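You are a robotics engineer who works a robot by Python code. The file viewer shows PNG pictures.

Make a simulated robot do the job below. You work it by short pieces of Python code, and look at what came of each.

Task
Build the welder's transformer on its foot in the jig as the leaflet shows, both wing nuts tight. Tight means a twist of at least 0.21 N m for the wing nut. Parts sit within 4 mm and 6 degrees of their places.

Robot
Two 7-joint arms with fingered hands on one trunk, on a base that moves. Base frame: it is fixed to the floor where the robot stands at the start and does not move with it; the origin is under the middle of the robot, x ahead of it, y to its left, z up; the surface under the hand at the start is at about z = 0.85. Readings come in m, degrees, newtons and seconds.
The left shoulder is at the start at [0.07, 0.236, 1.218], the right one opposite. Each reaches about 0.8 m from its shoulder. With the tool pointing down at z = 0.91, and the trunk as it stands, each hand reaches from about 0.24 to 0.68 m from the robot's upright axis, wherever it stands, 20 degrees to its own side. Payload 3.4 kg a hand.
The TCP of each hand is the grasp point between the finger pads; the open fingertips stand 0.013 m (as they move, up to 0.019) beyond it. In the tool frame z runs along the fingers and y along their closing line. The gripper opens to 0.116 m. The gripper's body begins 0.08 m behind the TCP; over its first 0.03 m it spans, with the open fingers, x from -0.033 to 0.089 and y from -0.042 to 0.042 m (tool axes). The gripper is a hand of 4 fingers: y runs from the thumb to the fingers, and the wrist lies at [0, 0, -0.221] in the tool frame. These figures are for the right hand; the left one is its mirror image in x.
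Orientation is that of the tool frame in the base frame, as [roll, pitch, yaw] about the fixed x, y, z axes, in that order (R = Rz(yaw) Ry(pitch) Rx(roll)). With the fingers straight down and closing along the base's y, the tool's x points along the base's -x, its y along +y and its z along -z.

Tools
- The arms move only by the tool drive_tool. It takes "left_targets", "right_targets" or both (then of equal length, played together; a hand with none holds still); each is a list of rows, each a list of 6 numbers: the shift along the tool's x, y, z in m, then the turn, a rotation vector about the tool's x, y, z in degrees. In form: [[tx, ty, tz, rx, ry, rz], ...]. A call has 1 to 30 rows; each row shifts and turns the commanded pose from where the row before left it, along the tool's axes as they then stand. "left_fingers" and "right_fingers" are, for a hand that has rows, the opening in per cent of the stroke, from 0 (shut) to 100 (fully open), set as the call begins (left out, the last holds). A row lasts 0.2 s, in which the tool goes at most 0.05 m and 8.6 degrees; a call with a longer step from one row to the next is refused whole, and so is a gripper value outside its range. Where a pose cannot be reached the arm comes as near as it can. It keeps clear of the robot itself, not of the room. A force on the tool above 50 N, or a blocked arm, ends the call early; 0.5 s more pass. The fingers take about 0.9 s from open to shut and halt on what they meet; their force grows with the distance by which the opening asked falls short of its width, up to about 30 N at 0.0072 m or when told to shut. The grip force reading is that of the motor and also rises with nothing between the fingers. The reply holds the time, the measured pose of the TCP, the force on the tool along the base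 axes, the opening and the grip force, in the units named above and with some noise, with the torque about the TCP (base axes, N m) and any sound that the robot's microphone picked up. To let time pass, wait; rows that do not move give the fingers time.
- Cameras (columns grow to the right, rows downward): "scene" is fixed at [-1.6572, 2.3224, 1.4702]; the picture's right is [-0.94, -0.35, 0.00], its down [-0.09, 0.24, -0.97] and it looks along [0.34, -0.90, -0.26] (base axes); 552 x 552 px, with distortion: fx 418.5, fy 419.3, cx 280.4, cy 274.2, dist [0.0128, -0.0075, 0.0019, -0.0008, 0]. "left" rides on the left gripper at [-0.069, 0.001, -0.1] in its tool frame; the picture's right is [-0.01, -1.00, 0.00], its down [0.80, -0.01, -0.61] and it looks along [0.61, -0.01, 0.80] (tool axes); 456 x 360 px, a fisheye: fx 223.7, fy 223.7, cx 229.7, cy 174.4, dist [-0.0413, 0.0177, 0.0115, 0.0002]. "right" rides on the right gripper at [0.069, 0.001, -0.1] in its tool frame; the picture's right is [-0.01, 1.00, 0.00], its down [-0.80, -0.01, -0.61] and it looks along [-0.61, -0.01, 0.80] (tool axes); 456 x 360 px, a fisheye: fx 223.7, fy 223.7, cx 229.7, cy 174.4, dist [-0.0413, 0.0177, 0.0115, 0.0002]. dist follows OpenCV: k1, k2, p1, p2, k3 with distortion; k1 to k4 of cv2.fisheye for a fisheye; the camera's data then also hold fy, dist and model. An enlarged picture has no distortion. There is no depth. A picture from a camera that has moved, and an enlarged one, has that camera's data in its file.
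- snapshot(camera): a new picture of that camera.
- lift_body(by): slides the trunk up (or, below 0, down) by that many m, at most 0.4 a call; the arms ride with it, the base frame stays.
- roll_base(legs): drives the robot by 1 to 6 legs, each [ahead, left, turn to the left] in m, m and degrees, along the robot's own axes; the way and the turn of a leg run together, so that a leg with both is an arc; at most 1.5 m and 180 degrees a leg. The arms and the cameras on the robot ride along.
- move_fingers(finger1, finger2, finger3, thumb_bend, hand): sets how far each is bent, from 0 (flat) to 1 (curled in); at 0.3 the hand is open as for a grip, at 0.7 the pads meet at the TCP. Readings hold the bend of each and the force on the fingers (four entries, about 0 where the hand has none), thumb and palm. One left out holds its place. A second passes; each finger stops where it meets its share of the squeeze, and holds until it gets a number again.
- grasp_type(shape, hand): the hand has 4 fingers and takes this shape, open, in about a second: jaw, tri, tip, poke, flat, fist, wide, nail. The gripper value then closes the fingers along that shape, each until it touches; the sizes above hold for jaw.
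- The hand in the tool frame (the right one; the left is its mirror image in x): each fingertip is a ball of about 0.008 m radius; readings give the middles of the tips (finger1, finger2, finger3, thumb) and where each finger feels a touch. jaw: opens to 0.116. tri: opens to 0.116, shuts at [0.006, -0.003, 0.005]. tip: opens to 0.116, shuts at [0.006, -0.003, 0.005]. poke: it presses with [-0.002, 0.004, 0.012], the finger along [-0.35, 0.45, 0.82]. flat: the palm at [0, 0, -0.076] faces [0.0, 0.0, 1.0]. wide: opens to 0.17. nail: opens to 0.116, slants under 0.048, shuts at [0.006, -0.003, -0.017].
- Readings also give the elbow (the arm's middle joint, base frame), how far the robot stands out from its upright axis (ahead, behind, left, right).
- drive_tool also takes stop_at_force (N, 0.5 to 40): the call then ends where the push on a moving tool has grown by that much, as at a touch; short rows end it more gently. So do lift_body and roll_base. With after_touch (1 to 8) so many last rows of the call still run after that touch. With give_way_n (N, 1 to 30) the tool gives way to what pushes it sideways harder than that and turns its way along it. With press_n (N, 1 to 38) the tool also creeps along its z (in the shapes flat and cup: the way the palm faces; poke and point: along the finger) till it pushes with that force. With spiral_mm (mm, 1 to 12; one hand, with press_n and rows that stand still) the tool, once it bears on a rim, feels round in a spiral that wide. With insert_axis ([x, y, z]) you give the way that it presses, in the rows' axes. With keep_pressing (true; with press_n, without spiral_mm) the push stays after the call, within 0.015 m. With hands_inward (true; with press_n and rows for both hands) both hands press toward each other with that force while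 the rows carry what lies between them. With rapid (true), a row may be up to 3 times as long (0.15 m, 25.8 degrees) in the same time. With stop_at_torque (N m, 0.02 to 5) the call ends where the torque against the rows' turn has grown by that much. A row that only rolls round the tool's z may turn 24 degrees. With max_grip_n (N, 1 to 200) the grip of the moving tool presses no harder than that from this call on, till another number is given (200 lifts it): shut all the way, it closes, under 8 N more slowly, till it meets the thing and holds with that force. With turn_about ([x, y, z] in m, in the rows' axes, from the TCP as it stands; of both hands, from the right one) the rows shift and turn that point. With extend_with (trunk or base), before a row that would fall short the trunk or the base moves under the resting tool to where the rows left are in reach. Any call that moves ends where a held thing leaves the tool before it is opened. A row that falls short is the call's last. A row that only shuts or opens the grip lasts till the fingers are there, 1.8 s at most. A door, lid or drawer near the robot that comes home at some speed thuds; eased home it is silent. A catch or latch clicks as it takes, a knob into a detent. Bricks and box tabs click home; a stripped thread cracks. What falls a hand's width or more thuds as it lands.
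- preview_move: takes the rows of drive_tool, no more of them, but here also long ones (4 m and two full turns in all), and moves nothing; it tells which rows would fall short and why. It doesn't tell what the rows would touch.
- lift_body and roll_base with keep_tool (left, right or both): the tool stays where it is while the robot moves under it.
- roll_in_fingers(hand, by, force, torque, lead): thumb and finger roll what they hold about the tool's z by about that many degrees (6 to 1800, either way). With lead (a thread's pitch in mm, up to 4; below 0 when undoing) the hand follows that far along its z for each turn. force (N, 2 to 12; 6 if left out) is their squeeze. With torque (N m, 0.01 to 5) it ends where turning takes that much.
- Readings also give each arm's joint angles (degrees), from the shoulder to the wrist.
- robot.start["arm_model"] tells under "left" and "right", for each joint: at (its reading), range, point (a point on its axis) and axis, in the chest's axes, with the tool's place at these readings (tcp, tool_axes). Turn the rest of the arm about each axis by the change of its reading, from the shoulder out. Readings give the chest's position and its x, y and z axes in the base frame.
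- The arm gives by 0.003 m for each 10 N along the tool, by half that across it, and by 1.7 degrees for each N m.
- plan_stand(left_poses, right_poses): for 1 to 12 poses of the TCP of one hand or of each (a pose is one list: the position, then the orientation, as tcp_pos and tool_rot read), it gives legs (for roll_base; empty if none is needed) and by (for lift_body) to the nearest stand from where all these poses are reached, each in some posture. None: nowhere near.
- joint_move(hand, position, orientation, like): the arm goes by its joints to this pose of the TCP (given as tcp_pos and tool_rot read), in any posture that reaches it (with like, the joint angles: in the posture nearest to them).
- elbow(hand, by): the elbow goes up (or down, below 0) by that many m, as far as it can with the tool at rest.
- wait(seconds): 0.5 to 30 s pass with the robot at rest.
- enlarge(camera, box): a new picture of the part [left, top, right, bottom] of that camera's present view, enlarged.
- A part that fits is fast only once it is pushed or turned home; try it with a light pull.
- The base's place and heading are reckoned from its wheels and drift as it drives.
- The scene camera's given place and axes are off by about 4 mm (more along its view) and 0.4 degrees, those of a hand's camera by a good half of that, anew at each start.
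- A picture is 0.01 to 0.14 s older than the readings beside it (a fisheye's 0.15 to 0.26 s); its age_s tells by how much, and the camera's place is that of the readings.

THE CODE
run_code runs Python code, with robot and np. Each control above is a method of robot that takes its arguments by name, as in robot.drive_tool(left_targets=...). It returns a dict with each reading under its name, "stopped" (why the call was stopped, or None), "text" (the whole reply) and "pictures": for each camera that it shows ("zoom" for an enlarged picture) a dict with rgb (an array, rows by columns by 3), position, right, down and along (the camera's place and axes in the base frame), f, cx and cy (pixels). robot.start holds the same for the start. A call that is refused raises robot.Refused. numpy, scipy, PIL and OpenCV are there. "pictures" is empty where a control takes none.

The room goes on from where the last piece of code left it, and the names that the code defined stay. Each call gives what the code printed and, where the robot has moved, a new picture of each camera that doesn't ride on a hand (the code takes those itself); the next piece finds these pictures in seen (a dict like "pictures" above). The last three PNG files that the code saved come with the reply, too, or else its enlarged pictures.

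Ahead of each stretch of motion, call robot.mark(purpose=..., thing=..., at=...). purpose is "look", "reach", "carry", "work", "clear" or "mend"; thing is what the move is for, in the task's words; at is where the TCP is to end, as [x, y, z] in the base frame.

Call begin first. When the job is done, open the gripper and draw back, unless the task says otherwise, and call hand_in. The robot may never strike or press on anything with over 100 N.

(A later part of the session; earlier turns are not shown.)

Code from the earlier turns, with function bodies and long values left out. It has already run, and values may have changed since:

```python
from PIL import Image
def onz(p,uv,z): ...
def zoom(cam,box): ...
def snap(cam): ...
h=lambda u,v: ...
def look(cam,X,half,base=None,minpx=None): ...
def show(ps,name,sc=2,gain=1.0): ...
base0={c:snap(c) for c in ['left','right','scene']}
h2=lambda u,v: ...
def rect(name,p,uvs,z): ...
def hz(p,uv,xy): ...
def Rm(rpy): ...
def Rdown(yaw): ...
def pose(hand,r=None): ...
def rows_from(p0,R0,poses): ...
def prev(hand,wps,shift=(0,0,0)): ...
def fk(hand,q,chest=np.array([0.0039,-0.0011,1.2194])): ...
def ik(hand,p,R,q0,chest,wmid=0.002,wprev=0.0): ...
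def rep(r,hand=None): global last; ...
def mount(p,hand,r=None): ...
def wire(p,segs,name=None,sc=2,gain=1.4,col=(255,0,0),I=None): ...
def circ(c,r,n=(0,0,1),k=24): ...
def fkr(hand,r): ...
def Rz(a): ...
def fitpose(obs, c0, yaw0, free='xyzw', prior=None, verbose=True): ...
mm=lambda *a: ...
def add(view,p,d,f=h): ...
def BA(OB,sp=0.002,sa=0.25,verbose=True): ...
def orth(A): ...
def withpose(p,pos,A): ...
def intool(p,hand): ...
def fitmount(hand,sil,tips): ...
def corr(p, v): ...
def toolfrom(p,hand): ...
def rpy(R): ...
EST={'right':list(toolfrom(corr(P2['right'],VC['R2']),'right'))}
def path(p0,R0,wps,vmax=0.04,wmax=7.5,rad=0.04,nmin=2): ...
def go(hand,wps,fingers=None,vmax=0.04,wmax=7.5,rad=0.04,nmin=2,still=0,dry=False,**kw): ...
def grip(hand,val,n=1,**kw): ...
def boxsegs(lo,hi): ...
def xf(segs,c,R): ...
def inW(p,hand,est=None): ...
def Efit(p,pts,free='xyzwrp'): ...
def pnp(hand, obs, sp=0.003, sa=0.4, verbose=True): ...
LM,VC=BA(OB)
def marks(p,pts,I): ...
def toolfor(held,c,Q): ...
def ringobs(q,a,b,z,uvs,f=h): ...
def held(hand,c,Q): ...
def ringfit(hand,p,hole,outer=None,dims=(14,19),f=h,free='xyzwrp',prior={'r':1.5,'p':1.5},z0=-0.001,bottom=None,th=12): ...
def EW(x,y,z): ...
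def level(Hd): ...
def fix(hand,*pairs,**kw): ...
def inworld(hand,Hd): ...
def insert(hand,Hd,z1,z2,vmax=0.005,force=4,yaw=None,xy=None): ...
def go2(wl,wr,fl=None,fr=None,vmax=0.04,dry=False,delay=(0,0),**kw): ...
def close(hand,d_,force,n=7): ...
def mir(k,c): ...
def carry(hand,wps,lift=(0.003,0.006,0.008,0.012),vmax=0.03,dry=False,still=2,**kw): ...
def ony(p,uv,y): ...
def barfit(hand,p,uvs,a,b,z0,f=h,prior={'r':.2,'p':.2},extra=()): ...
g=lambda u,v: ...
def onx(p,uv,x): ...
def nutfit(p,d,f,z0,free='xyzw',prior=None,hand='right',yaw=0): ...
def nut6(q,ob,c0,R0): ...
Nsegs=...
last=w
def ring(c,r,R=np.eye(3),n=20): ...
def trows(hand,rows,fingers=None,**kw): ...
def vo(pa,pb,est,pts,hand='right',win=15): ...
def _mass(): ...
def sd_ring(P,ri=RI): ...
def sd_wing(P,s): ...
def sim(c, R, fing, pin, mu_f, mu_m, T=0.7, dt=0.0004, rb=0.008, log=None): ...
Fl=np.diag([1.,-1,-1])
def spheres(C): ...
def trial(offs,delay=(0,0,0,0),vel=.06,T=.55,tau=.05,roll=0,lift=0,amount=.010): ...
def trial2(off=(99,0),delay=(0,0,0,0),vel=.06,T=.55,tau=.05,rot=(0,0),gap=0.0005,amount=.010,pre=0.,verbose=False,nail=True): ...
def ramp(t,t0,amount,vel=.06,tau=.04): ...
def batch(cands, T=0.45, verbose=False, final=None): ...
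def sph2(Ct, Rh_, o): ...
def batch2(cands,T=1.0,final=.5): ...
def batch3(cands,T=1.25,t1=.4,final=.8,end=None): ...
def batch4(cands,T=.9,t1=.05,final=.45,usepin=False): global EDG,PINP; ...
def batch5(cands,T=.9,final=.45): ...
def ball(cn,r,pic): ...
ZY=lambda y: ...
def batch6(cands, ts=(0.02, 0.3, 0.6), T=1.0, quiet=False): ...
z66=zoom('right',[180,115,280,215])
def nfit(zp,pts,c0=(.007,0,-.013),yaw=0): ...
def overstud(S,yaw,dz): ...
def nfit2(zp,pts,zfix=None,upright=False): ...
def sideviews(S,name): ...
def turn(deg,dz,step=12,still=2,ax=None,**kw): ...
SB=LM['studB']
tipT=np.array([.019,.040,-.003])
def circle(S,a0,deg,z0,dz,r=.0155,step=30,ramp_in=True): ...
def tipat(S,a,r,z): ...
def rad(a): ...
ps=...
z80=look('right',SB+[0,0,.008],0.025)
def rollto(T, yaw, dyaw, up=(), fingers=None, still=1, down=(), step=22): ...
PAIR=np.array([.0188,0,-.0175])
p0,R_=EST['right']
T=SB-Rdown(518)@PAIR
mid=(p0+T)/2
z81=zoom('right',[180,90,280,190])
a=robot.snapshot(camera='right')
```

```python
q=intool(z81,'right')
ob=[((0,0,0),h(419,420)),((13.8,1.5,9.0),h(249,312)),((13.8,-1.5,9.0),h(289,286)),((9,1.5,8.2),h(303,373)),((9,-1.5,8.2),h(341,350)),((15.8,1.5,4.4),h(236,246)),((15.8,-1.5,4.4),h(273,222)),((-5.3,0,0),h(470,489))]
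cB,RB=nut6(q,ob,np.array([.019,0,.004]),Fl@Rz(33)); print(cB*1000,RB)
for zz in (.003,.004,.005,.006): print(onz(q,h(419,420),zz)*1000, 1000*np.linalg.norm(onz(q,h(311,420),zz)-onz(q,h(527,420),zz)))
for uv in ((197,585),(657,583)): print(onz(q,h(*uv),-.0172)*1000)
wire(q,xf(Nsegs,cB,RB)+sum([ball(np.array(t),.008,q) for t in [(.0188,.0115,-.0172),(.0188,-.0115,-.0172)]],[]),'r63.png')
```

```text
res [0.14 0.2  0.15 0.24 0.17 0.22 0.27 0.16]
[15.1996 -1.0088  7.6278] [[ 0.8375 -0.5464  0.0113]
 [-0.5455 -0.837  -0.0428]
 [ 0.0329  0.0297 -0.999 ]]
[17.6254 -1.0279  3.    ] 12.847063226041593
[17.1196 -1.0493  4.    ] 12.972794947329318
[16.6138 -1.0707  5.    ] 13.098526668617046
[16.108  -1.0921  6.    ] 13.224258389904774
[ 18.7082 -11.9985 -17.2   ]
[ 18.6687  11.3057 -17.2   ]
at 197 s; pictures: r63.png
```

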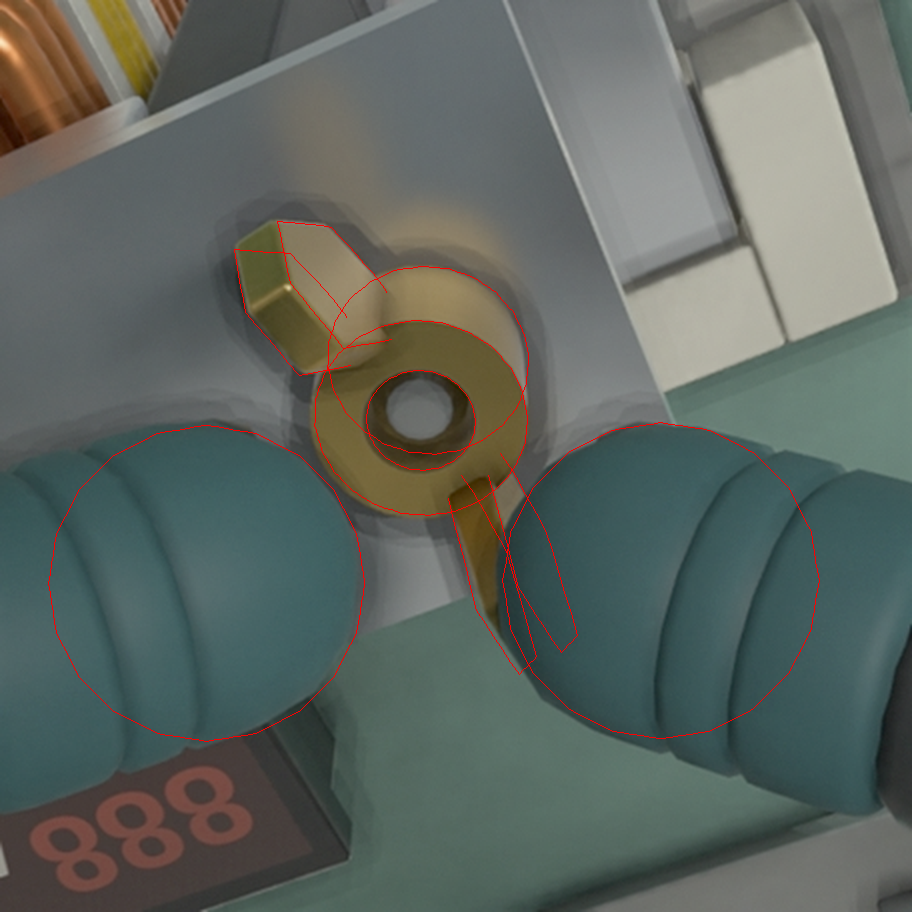

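```python
robot.mark(purpose='work',thing='wing nut',at=[0.4605,-0.024,0.940])
AXP=[.0187,-.0003,-.017]
def wturn(deg,dz,pre=(),step=13,still=2,**kw):
    n=int(np.ceil(abs(deg)/step+.7)); w=np.ones(n); w[0]=.6; w[-1]=.6; w/=w.sum()
    rows=[list(r) for r in pre]+[[0,0,dz*a,0,0,deg*a] for a in w]+[[0]*6]*still
    if step>8.6: kw['rapid']=True
    r=trows('right',rows,turn_about=AXP,**kw); axT(r); return r
def axT(r):
    p,R=pose('right',r); F=np.array(r.get('right_mean force') or r['right_wrist_force']); a=R@np.array(AXP)
    print(' touch',r.get('right_touch'),'meanF',F,'torque about nut axis %.3f'%(r['right_wrist_torque'][2]-np.cross(a,F)[2]))
wturn(120,.0003,pre=[[-.001,-.0004,.004],[-.0008,-.0003,.007],[0,0,.004],[0,0,.001]],stop_at_torque=0.14)
z82=zoom('right',[175,100,285,210]); l82,s82,bx=sideviews(SB,'r64.png'); show([z82],'r65.png',gain=1.3)
```

```text
t 200.3 stopped None
right [0.4467, -0.0555, 0.9408] [179.8, 0.3, 38.1] F [-2.5, 0.9, 1.2] T [0.0, 0.0, 0.06] w 0.0069 gf 0.1 ff [1.8, 0.1, 0.0, 0.0, 4.3, 0.0]
  q [75.1, 32.5, -88.4, 124.0, -103.9, 92.0, -37.2] tips [[0.0194, 0.0118, -0.0166], [-0.0189, 0.0115, -0.0185], [-0.0193, -0.0125, -0.018], [0.0188, -0.0117, -0.0168]]
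  > right joints allow a turn about the tool's z of: [220.0, -130.0]
  est [ 0.4471 -0.0563  0.9428] [179.8   0.2  37.8]
 touch [[0.0139, 0.0074, -0.0166], None, None, [0.0212, -0.0066, -0.0146]] meanF [-1.48  1.63  0.56] torque about nut axis 0.019
at 200 s; pictures: scene, r64.png, r65.png
```

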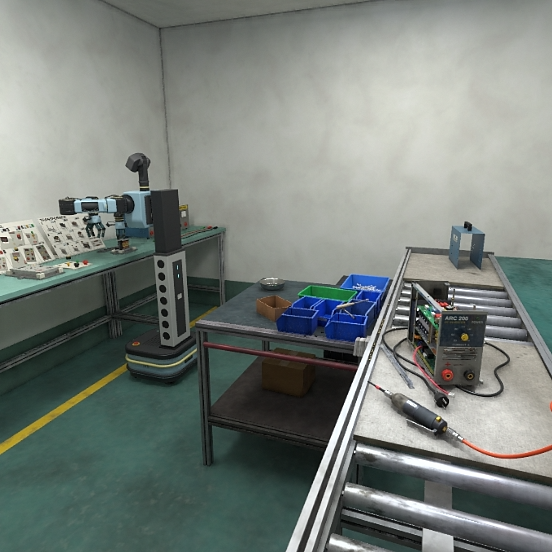

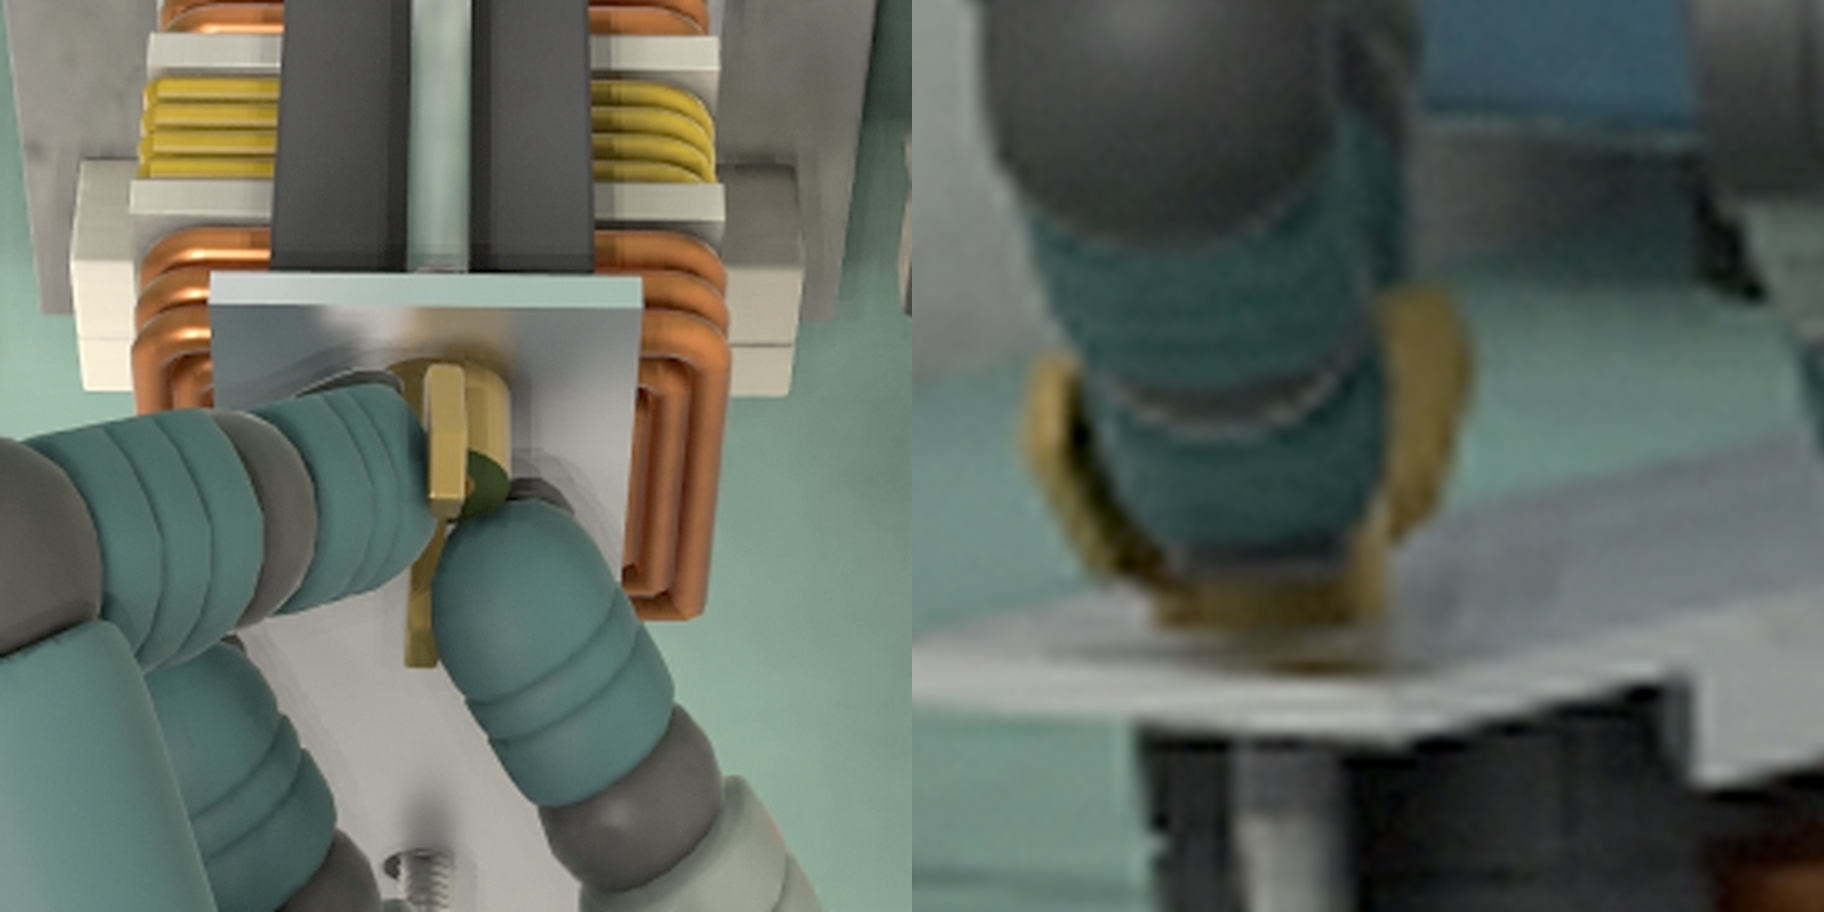

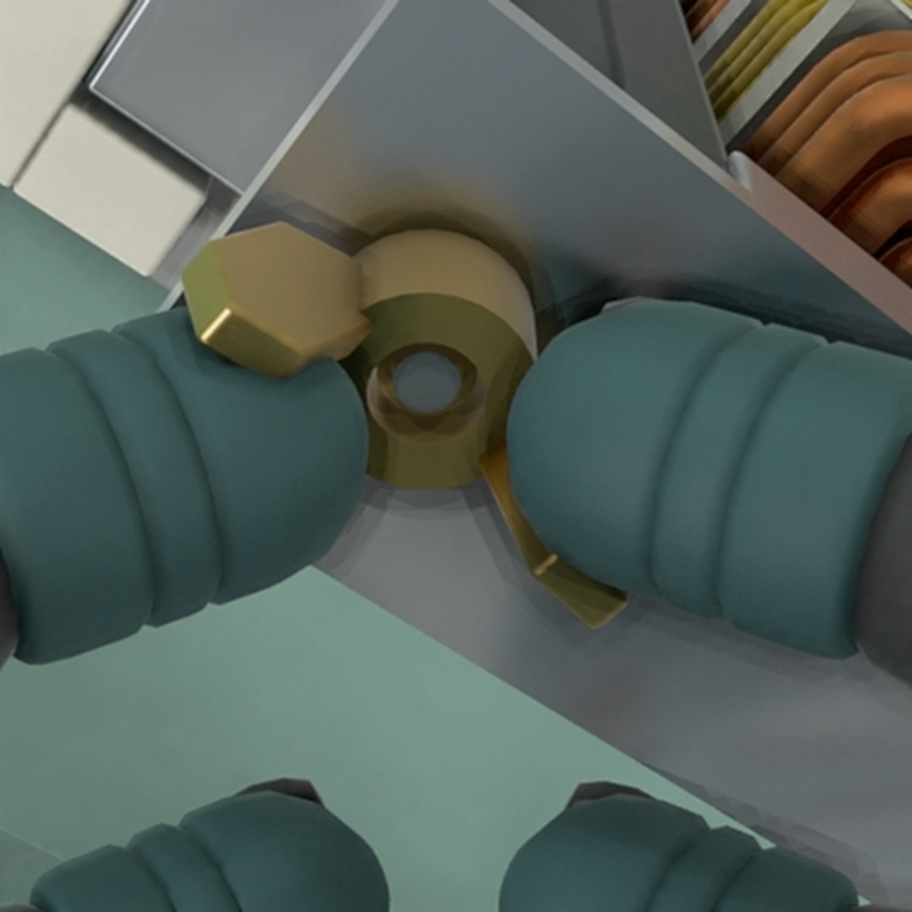

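```python
AXP=[.0187,-.0004,-.017]
wturn(205,.0005,step=11,stop_at_torque=0.12)
z83=zoom('right',[175,100,285,210]); l83,s83,bx=sideviews(SB,'r66.png'); show([z83],'r67.png',gain=1.3)
```

```text
t 205.0 stopped None
right [0.4786, -0.0385, 0.9407] [-179.9, -0.2, -167.1] F [0.6, 0.3, 0.4] T [-0.02, 0.0, 0.05] w 0.0071 gf 0.0 ff [2.2, 0.0, 0.1, 0.0, 1.9, 0.0]
  q [61.4, 26.1, -73.9, 115.3, -112.4, 102.8, 160.1] tips [[0.0193, 0.0113, -0.0165], [-0.0189, 0.0115, -0.0185], [-0.0193, -0.0125, -0.018], [0.0188, -0.0117, -0.0186]]
  > right joints allow a turn about the tool's z of: [20.0, -330.0]
  est [ 0.479  -0.0393  0.9427] [-179.9   -0.3 -167.4]
 touch [[0.0142, 0.007, -0.0175], None, None, [0.0236, -0.0075, -0.017]] meanF [-0.14  0.65  0.51] torque about nut axis 0.062
at 205 s; pictures: scene, r66.png, r67.png
```

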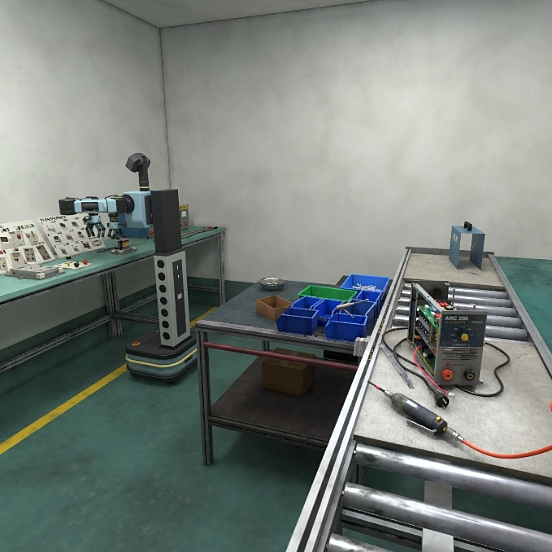

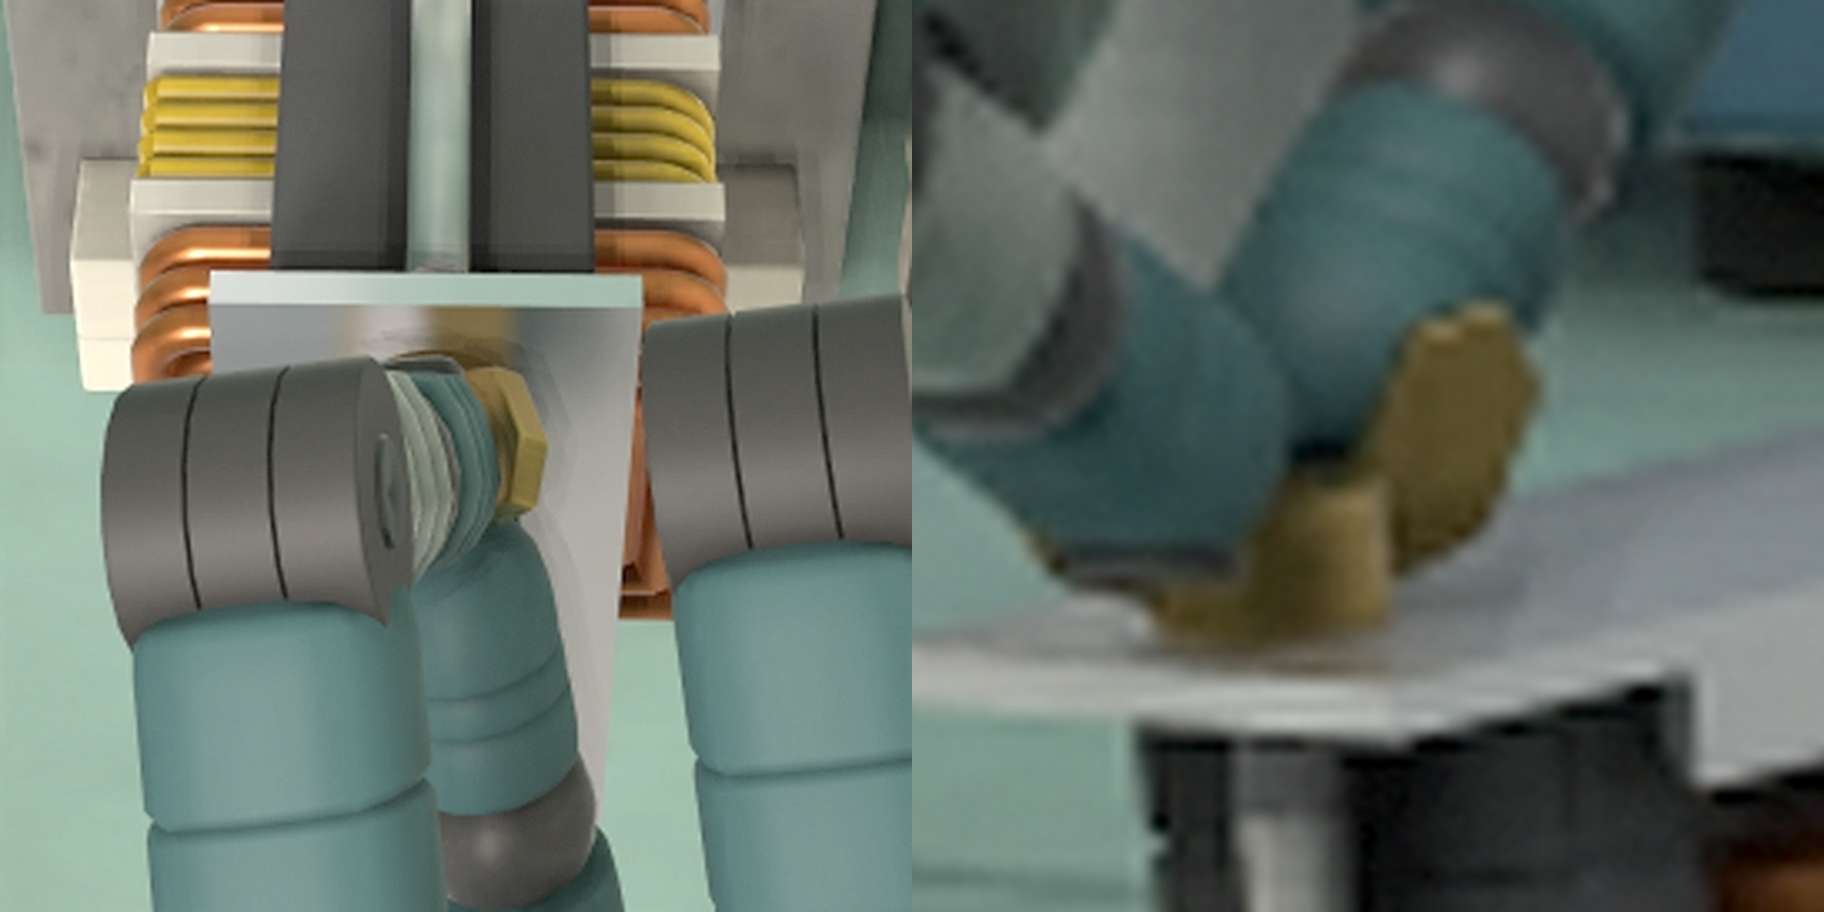

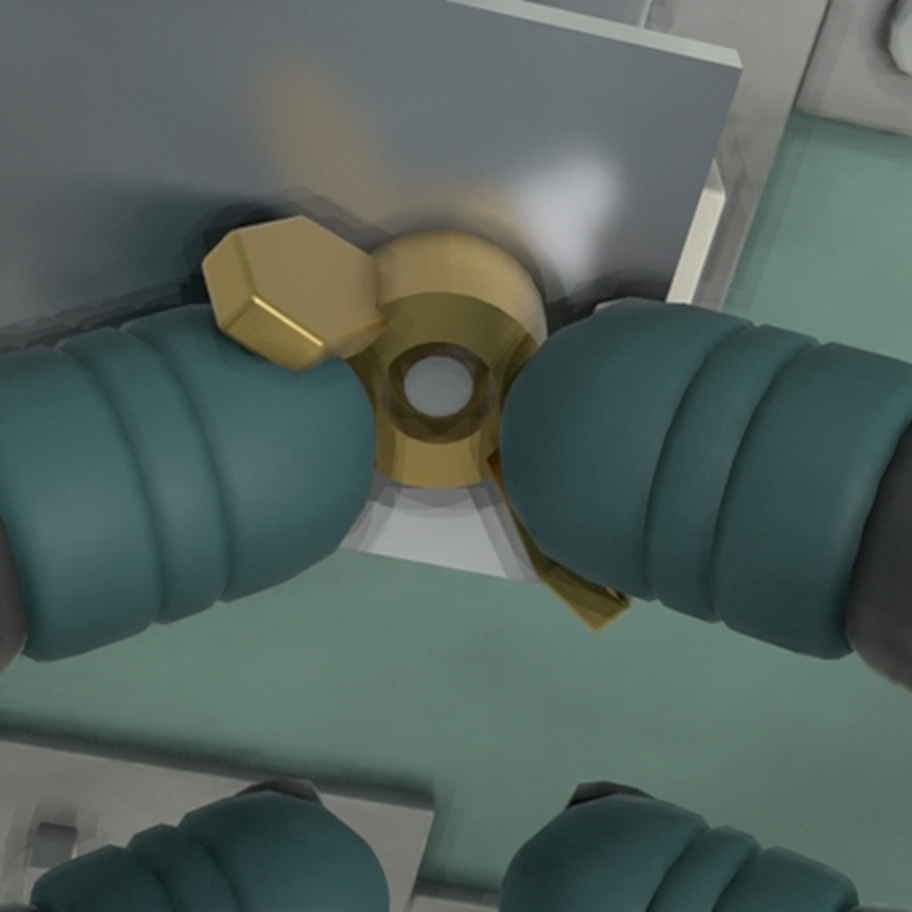

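```python
def rewind(deg=190):
    rows=[[0,0,-.003,0,0,-4],[0,0,-.008,0,0,-4],[0,0,-.007,0,0,-4]]
    rest=deg-12; w=np.array([.6,1,1,1,1,1,1,1,.9,.4]); w/=w.sum(); dz=[-.002]+[0]*8+[.002]
    rows+=[[0,0,z,0,0,-rest*a] for a,z in zip(w,dz)]+[[0,0,.006,0,0,0],[0,0,.008,0,0,0],[0,0,.004,0,0,0]]
    return rows
robot.mark(purpose='work',thing='wing nut',at=[0.443,-0.050,0.9405])
r=trows('right',rewind(190)+[[0]*6],turn_about=AXP,rapid=True); axT(r)
z84=zoom('right',[175,100,285,210]); show([z84],'r68.png',gain=1.3)
```

```text
t 208.6 stopped None
right [0.4447, -0.0518, 0.9412] [179.7, 0.0, 22.9] F [-0.3, 0.3, 1.3] T [0.01, -0.04, 0.0] w 0.0077 gf 0.0 ff [0.0, 0.1, 0.0, 0.0, 0.9, 0.1]
  q [76.6, 31.7, -89.9, 124.2, -103.6, 90.9, -20.7] tips [[0.0195, 0.0119, -0.0168], [-0.0189, 0.0115, -0.0185], [-0.0193, -0.0125, -0.018], [0.0188, -0.0117, -0.0186]]
  > right joints allow a turn about the tool's z of: [200.0, -150.0]
  est [ 0.4451 -0.0526  0.9432] [179.7  -0.1  22.6]
 touch [None, None, None, [0.021, -0.0076, -0.0121]] meanF [-0.3  0.3  1.3] torque about nut axis -0.007
at 209 s; pictures: scene, r68.png
```

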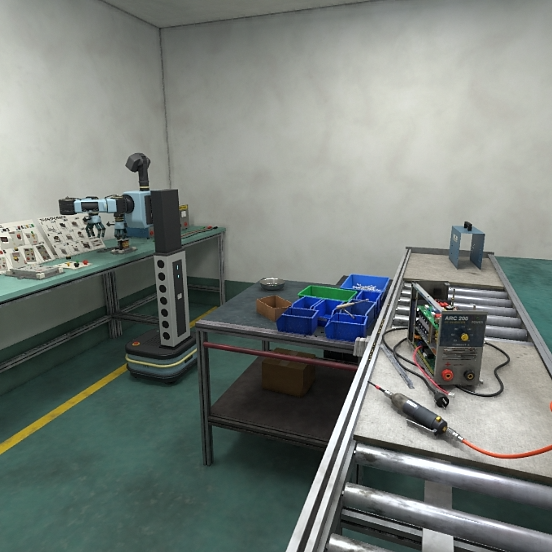

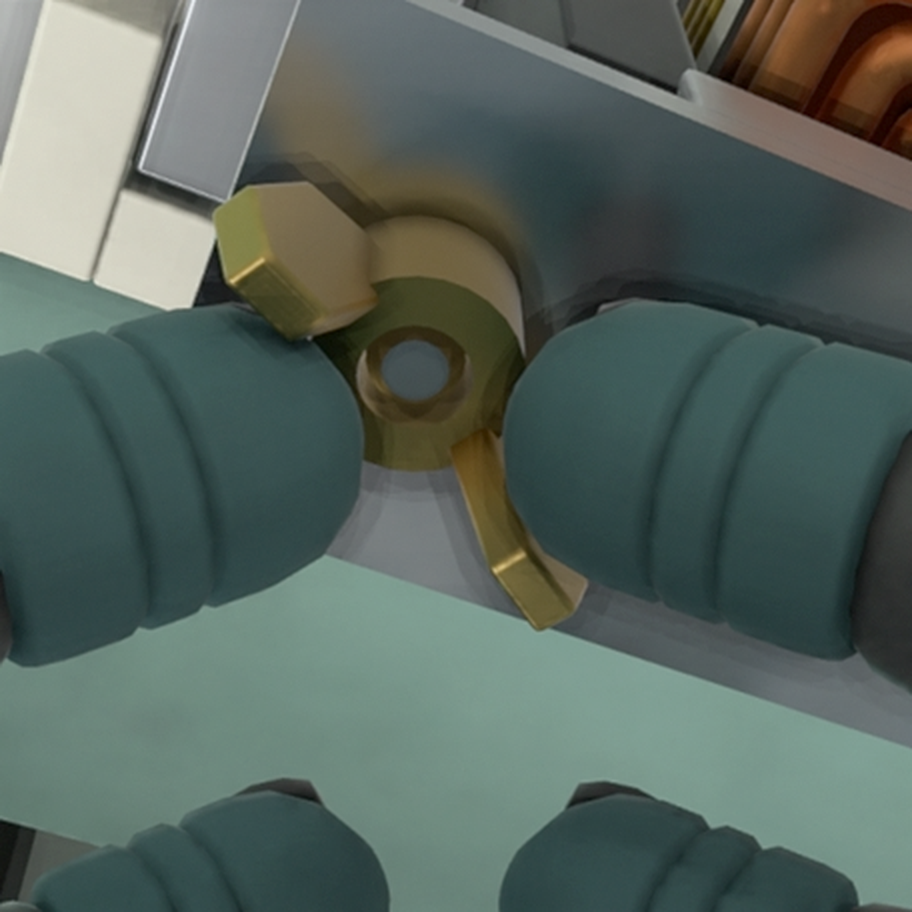

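```python
r=wturn(186,.0003,pre=[[.0004,-.0012,.0007,0,0,3]],step=8,stop_at_torque=0.13)
z85=zoom('right',[175,100,285,210]); l85,s85,bx=sideviews(SB,'r69.png'); show([z85],'r70.png',gain=1.3)
```

```text
t 214.5 stopped None
right [0.4797, -0.0395, 0.9389] [-179.6, -0.3, -165.8] F [0.0, -1.3, 0.5] T [0.0, 0.0, 0.06] w 0.0071 gf 0.1 ff [3.8, 0.0, 0.0, 0.0, 4.6, 0.1]
  q [61.8, 25.8, -74.7, 115.0, -112.3, 102.6, 159.1] tips [[0.0195, 0.0119, -0.0168], [-0.0189, 0.0115, -0.0185], [-0.0193, -0.0125, -0.018], [0.0188, -0.0115, -0.0172]]
  > right joints allow a turn about the tool's z of: [20.0, -330.0]
  est [ 0.4801 -0.0403  0.9409] [-179.6   -0.4 -166.1]
 touch [[0.0136, 0.0086, -0.017], None, None, [0.021, -0.0082, -0.0158]] meanF [-0.12 -0.62  0.41] torque about nut axis 0.049
at 215 s; pictures: scene, r69.png, r70.png
```

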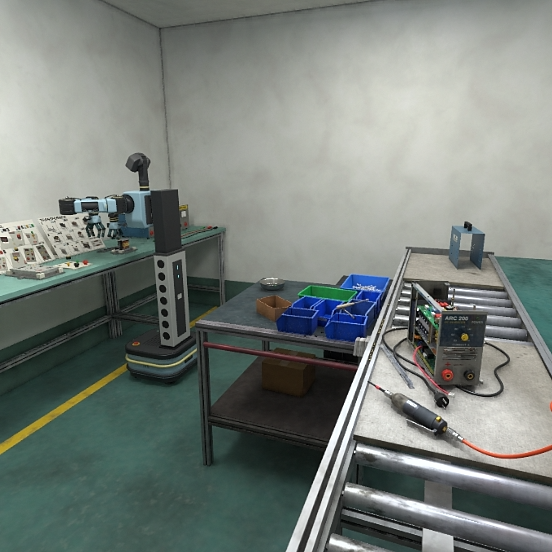

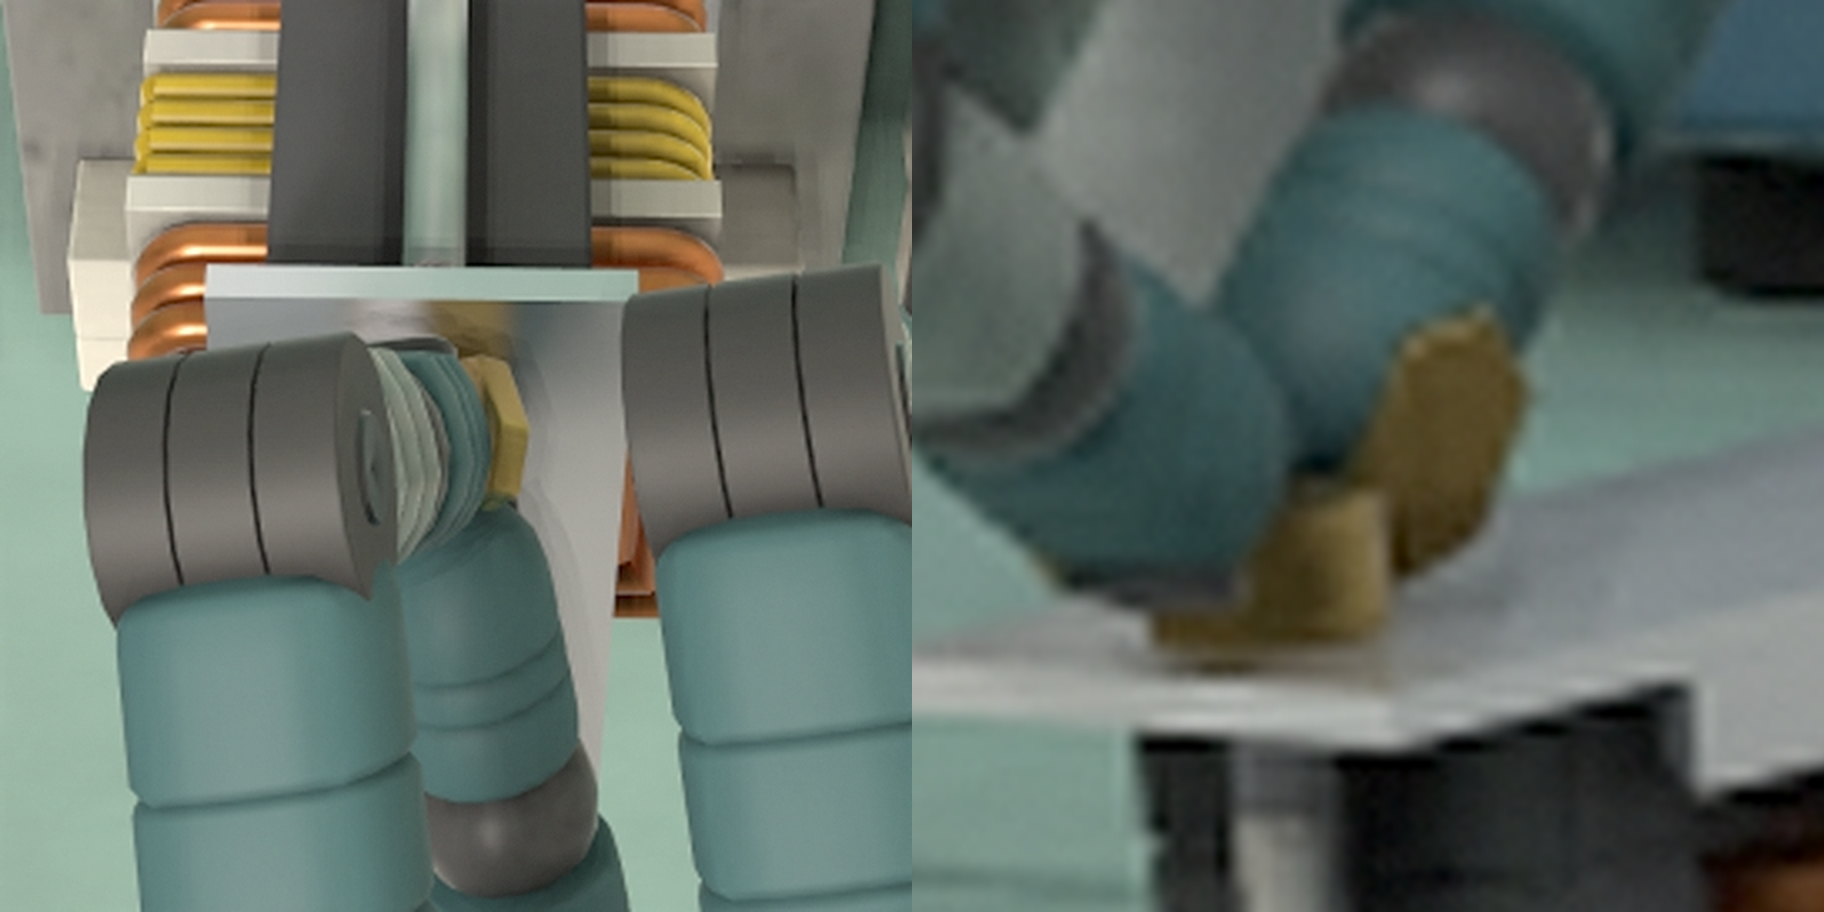

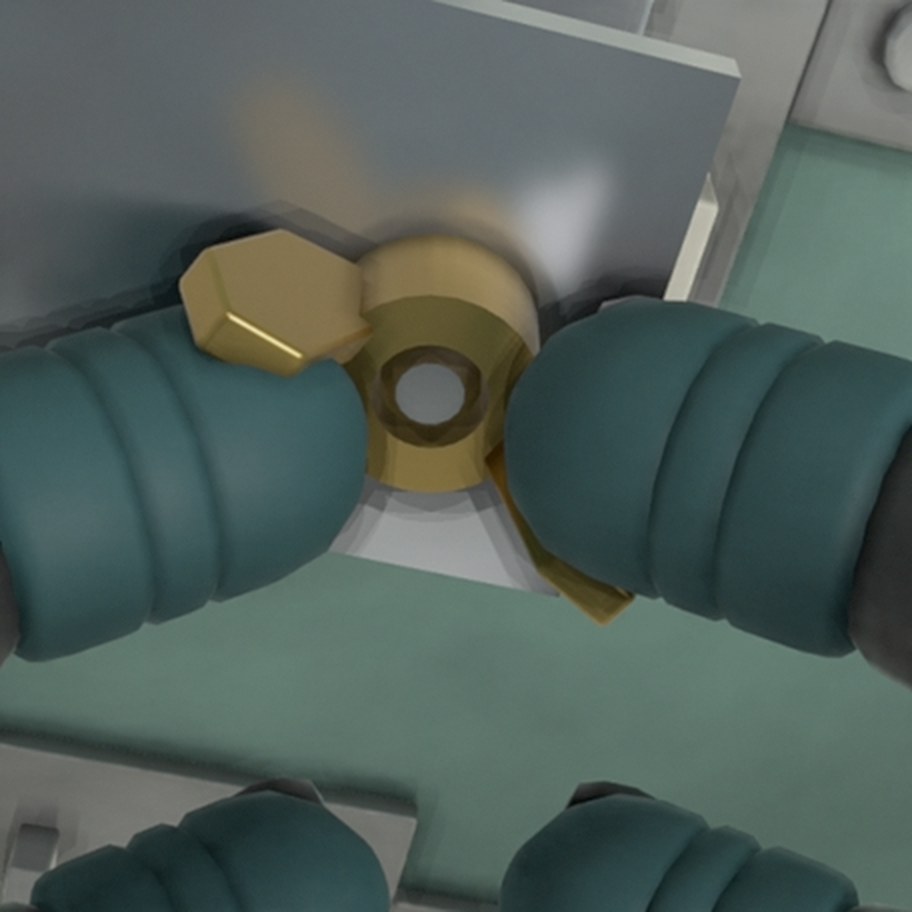

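```python
EST['right']=[np.array([0.4793,-0.0395,0.9392]),Rdown(194.2)]
p0,R_=EST['right']; N1=LM['nut1']
TG=N1+[-.0117,0,.004]-Rdown(180)@np.array([.0188,0,-.017]); pre=TG+[0,0,.028]
ps=[(p0+[0,0,.004],Rdown(197)),(p0+[0,0,.014],Rdown(198)),(p0+[0,0,.026],Rdown(197))]
ps+=path(ps[-1][0],ps[-1][1],[((0.555,-0.105,0.965),190,.04),(TG+[0,0,.06],180,.025),(pre,180)],vmax=.04)
rows=rows_from(p0,R_,ps)+[[0]*6]; print(len(rows),robot.preview_move(right_targets=rows)['text'].split('\n')[0])
robot.mark(purpose='reach',thing='wing nut',at=[float(v) for v in TG])
trows('right',rows,fingers=14)
p86=snap('right'); z86=look('right',N1+[0,0,.004],0.025,p86); show([z86,p86],'r71.png',gain=1.3)
s86=look('scene',[0.46,-0.088,0.93],0.03,base0['scene'],minpx=12); l86=look('left',[0.4608,-0.088,0.94],0.04); show([l86,np.array(Image.fromarray(s86['rgb']).resize((456,456),Image.LANCZOS))],'r72.png',gain=1.3)
```

```text
13 every row is in reach
t 217.5 stopped None
right [0.6219, -0.2191, 0.8752] [-179.7, -0.3, 179.5] F [-0.2, -0.1, 0.0] T [0.02, -0.01, -0.01] w 0.0162 gf 0.1 ff [0.1, 0.1, 0.1, 0.0, 0.0, 0.0]
  q [58.7, 42.5, -68.8, 88.4, -112.6, 88.6, 132.4] tips [[0.0183, 0.0153, -0.0169], [-0.0195, 0.0162, -0.0182], [-0.0194, -0.0156, -0.0169], [0.0188, -0.016, -0.0164]]
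  > right joints allow a turn about the tool's z of: [40.0, -300.0]
  est [ 0.624  -0.2194  0.8754] [180.   0. 180.]
at 218 s; pictures: scene, r71.png, r72.png
```

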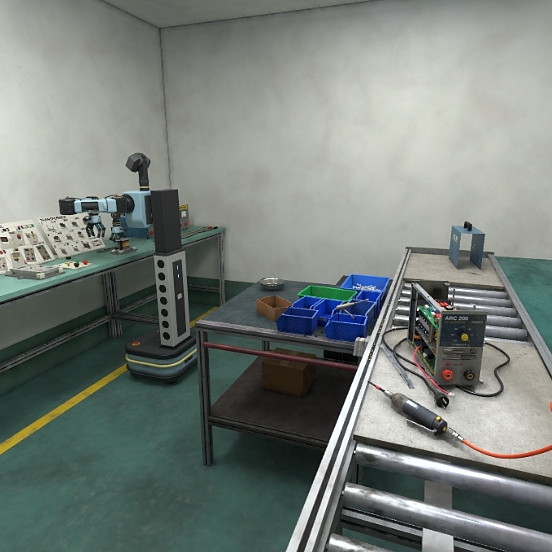

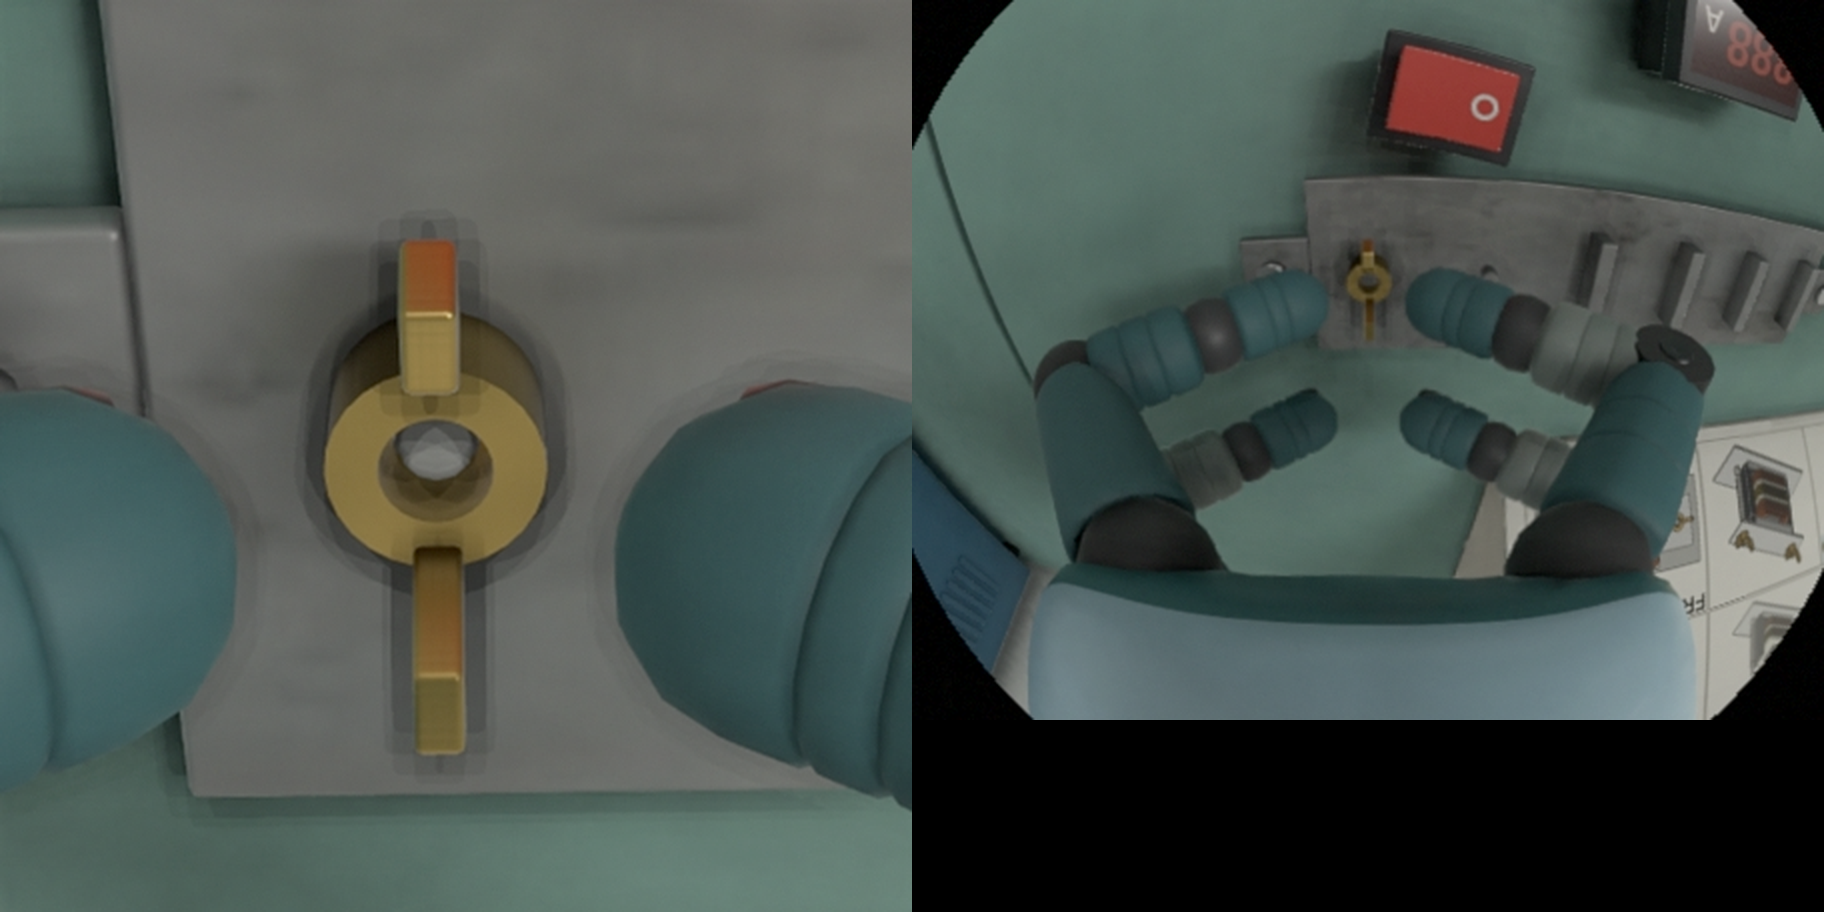

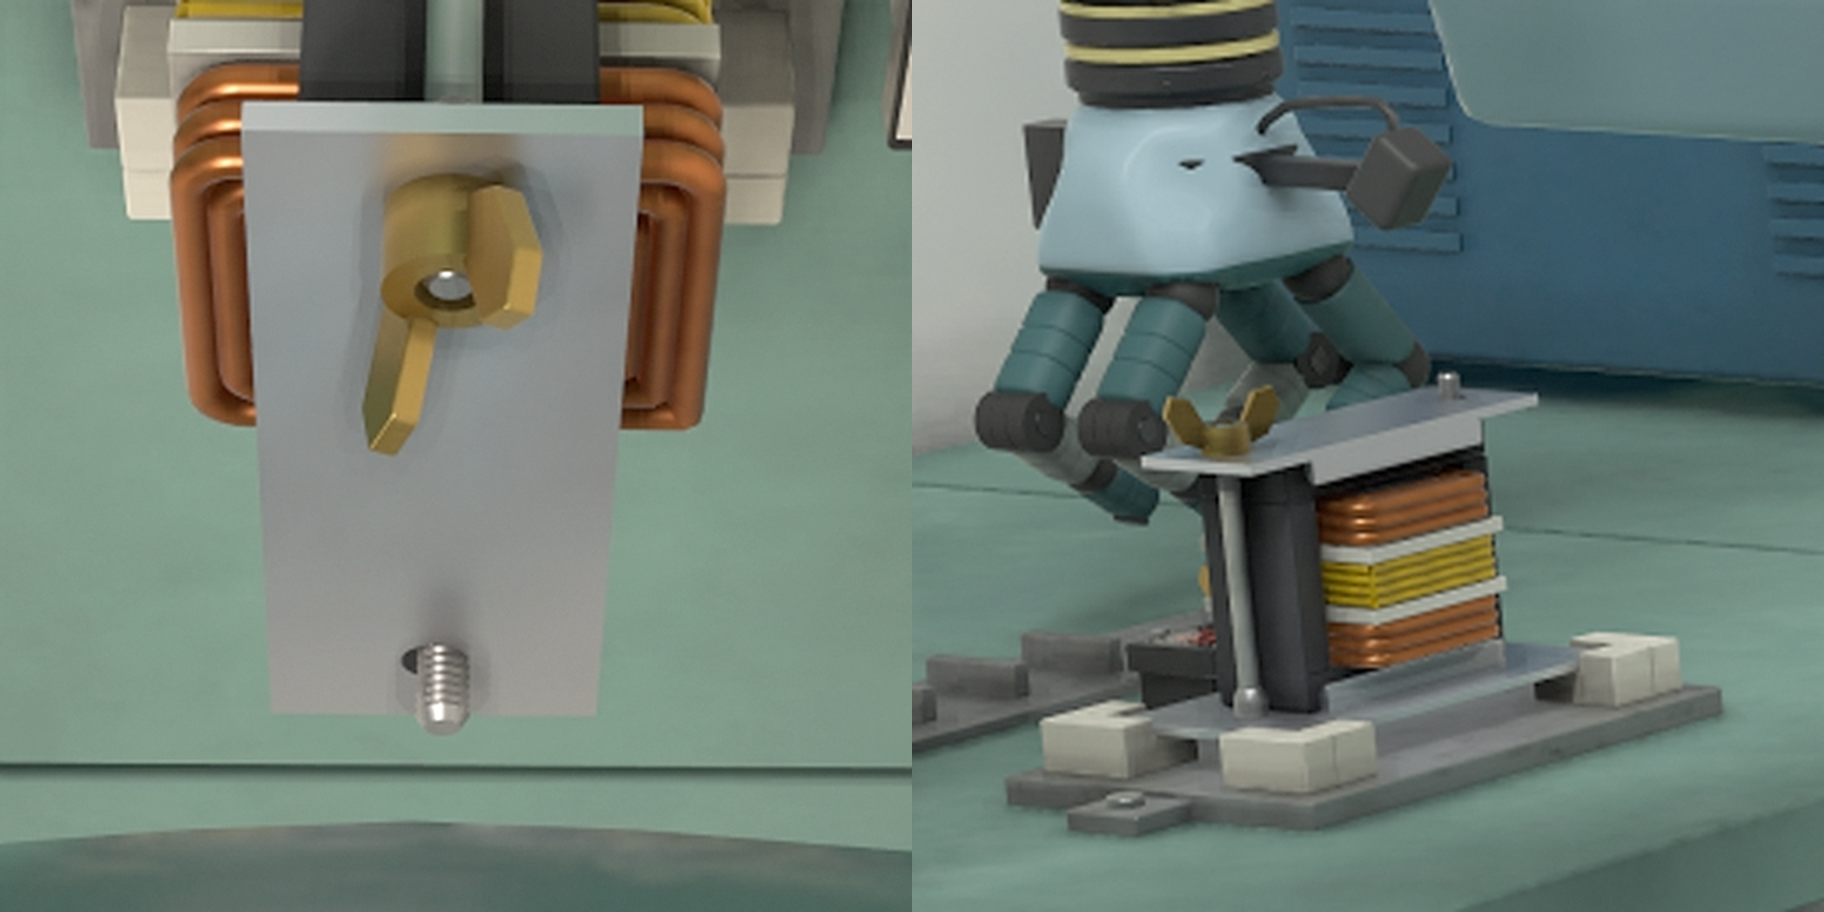

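```python
P86=dict(nt=(428,315),ni=(429,394),ft=(440,752),fi=(439,677),nw=(427,241),fh=(437,549),bf=(437,521))
c86,R86=nfit2(z86,P86,upright=True)
q=intool(z86,'right')
for zz in (.013,.015,.017): print(onz(q,h(436,471),zz)*1000, 1000*np.linalg.norm(onz(q,h(325,471),zz)-onz(q,h(547,469),zz)))
q=intool(z66,'right'); print('ref z66',onz(q,h(471,496),-.0135)*1000,1000*np.linalg.norm(onz(q,h(349,497),-.0135)-onz(q,h(592,494),-.0135)))
fix('right',(p86,{'rk+-':(1319,348),'rk--':(1305,181),'nut1':(1368,283),'sw':(1508,163)},h2),sa=0.15)
t_,R_=EST['right']; print(R_.T@(N1-t_)*1000)
```

```text
[ 5.1   0.21 16.33 -0.   -0.02 -0.93] cost 0.017
[ 6.8059  0.2976 13.    ] 12.75338879032111
[ 5.6916  0.2823 15.    ] 12.980765743431942
[ 4.5772  0.2669 17.    ] 13.208142696542769
ref z66 [  7.0473   1.8549 -13.5   ] 13.21064439704483
pnp corr [-0.86 -0.03 -0.22  0.03  0.18 -0.25] res [0.2  0.74 0.24 0.9 ]
 tool [ 0.6231 -0.2195  0.8752] [179.97  -0.18 179.75]
[ 6.1908 -0.0014 14.8017]
at 218 s; pictures: none, as the robot has not moved
```

```python
trows('right',[[-.0008,0,.007],[-.0008,0,.012],[0,0,.007],[0,0,.003],[0,0,0],[0,0,0]])
z87=zoom('right',[180,115,280,215]); wire(intool(z87,'right'),xf(Nsegs,np.array([.0068,.0002,-.0133]),Fl@Rz(1)),'r73.png')
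```

```text
t 218.8 stopped None
right [0.6243, -0.2194, 0.8488] [-179.7, -0.3, 179.6] F [0.2, -0.5, 1.6] T [0.0, 0.01, 0.01] w 0.0162 gf 0.1 ff [0.0, 0.1, 0.0, 0.0, 0.1, 0.0]
  q [56.7, 41.0, -70.0, 85.1, -114.3, 85.2, 131.2] tips [[0.0183, 0.0153, -0.0169], [-0.0195, 0.0162, -0.0182], [-0.0194, -0.0156, -0.0169], [0.0188, -0.016, -0.0164]]
  > right joints allow a turn about the tool's z of: [40.0, -300.0]
  est [ 0.6246 -0.2194  0.8462] [179.97  -0.18 179.75]
at 219 s; pictures: scene, r73.png
```

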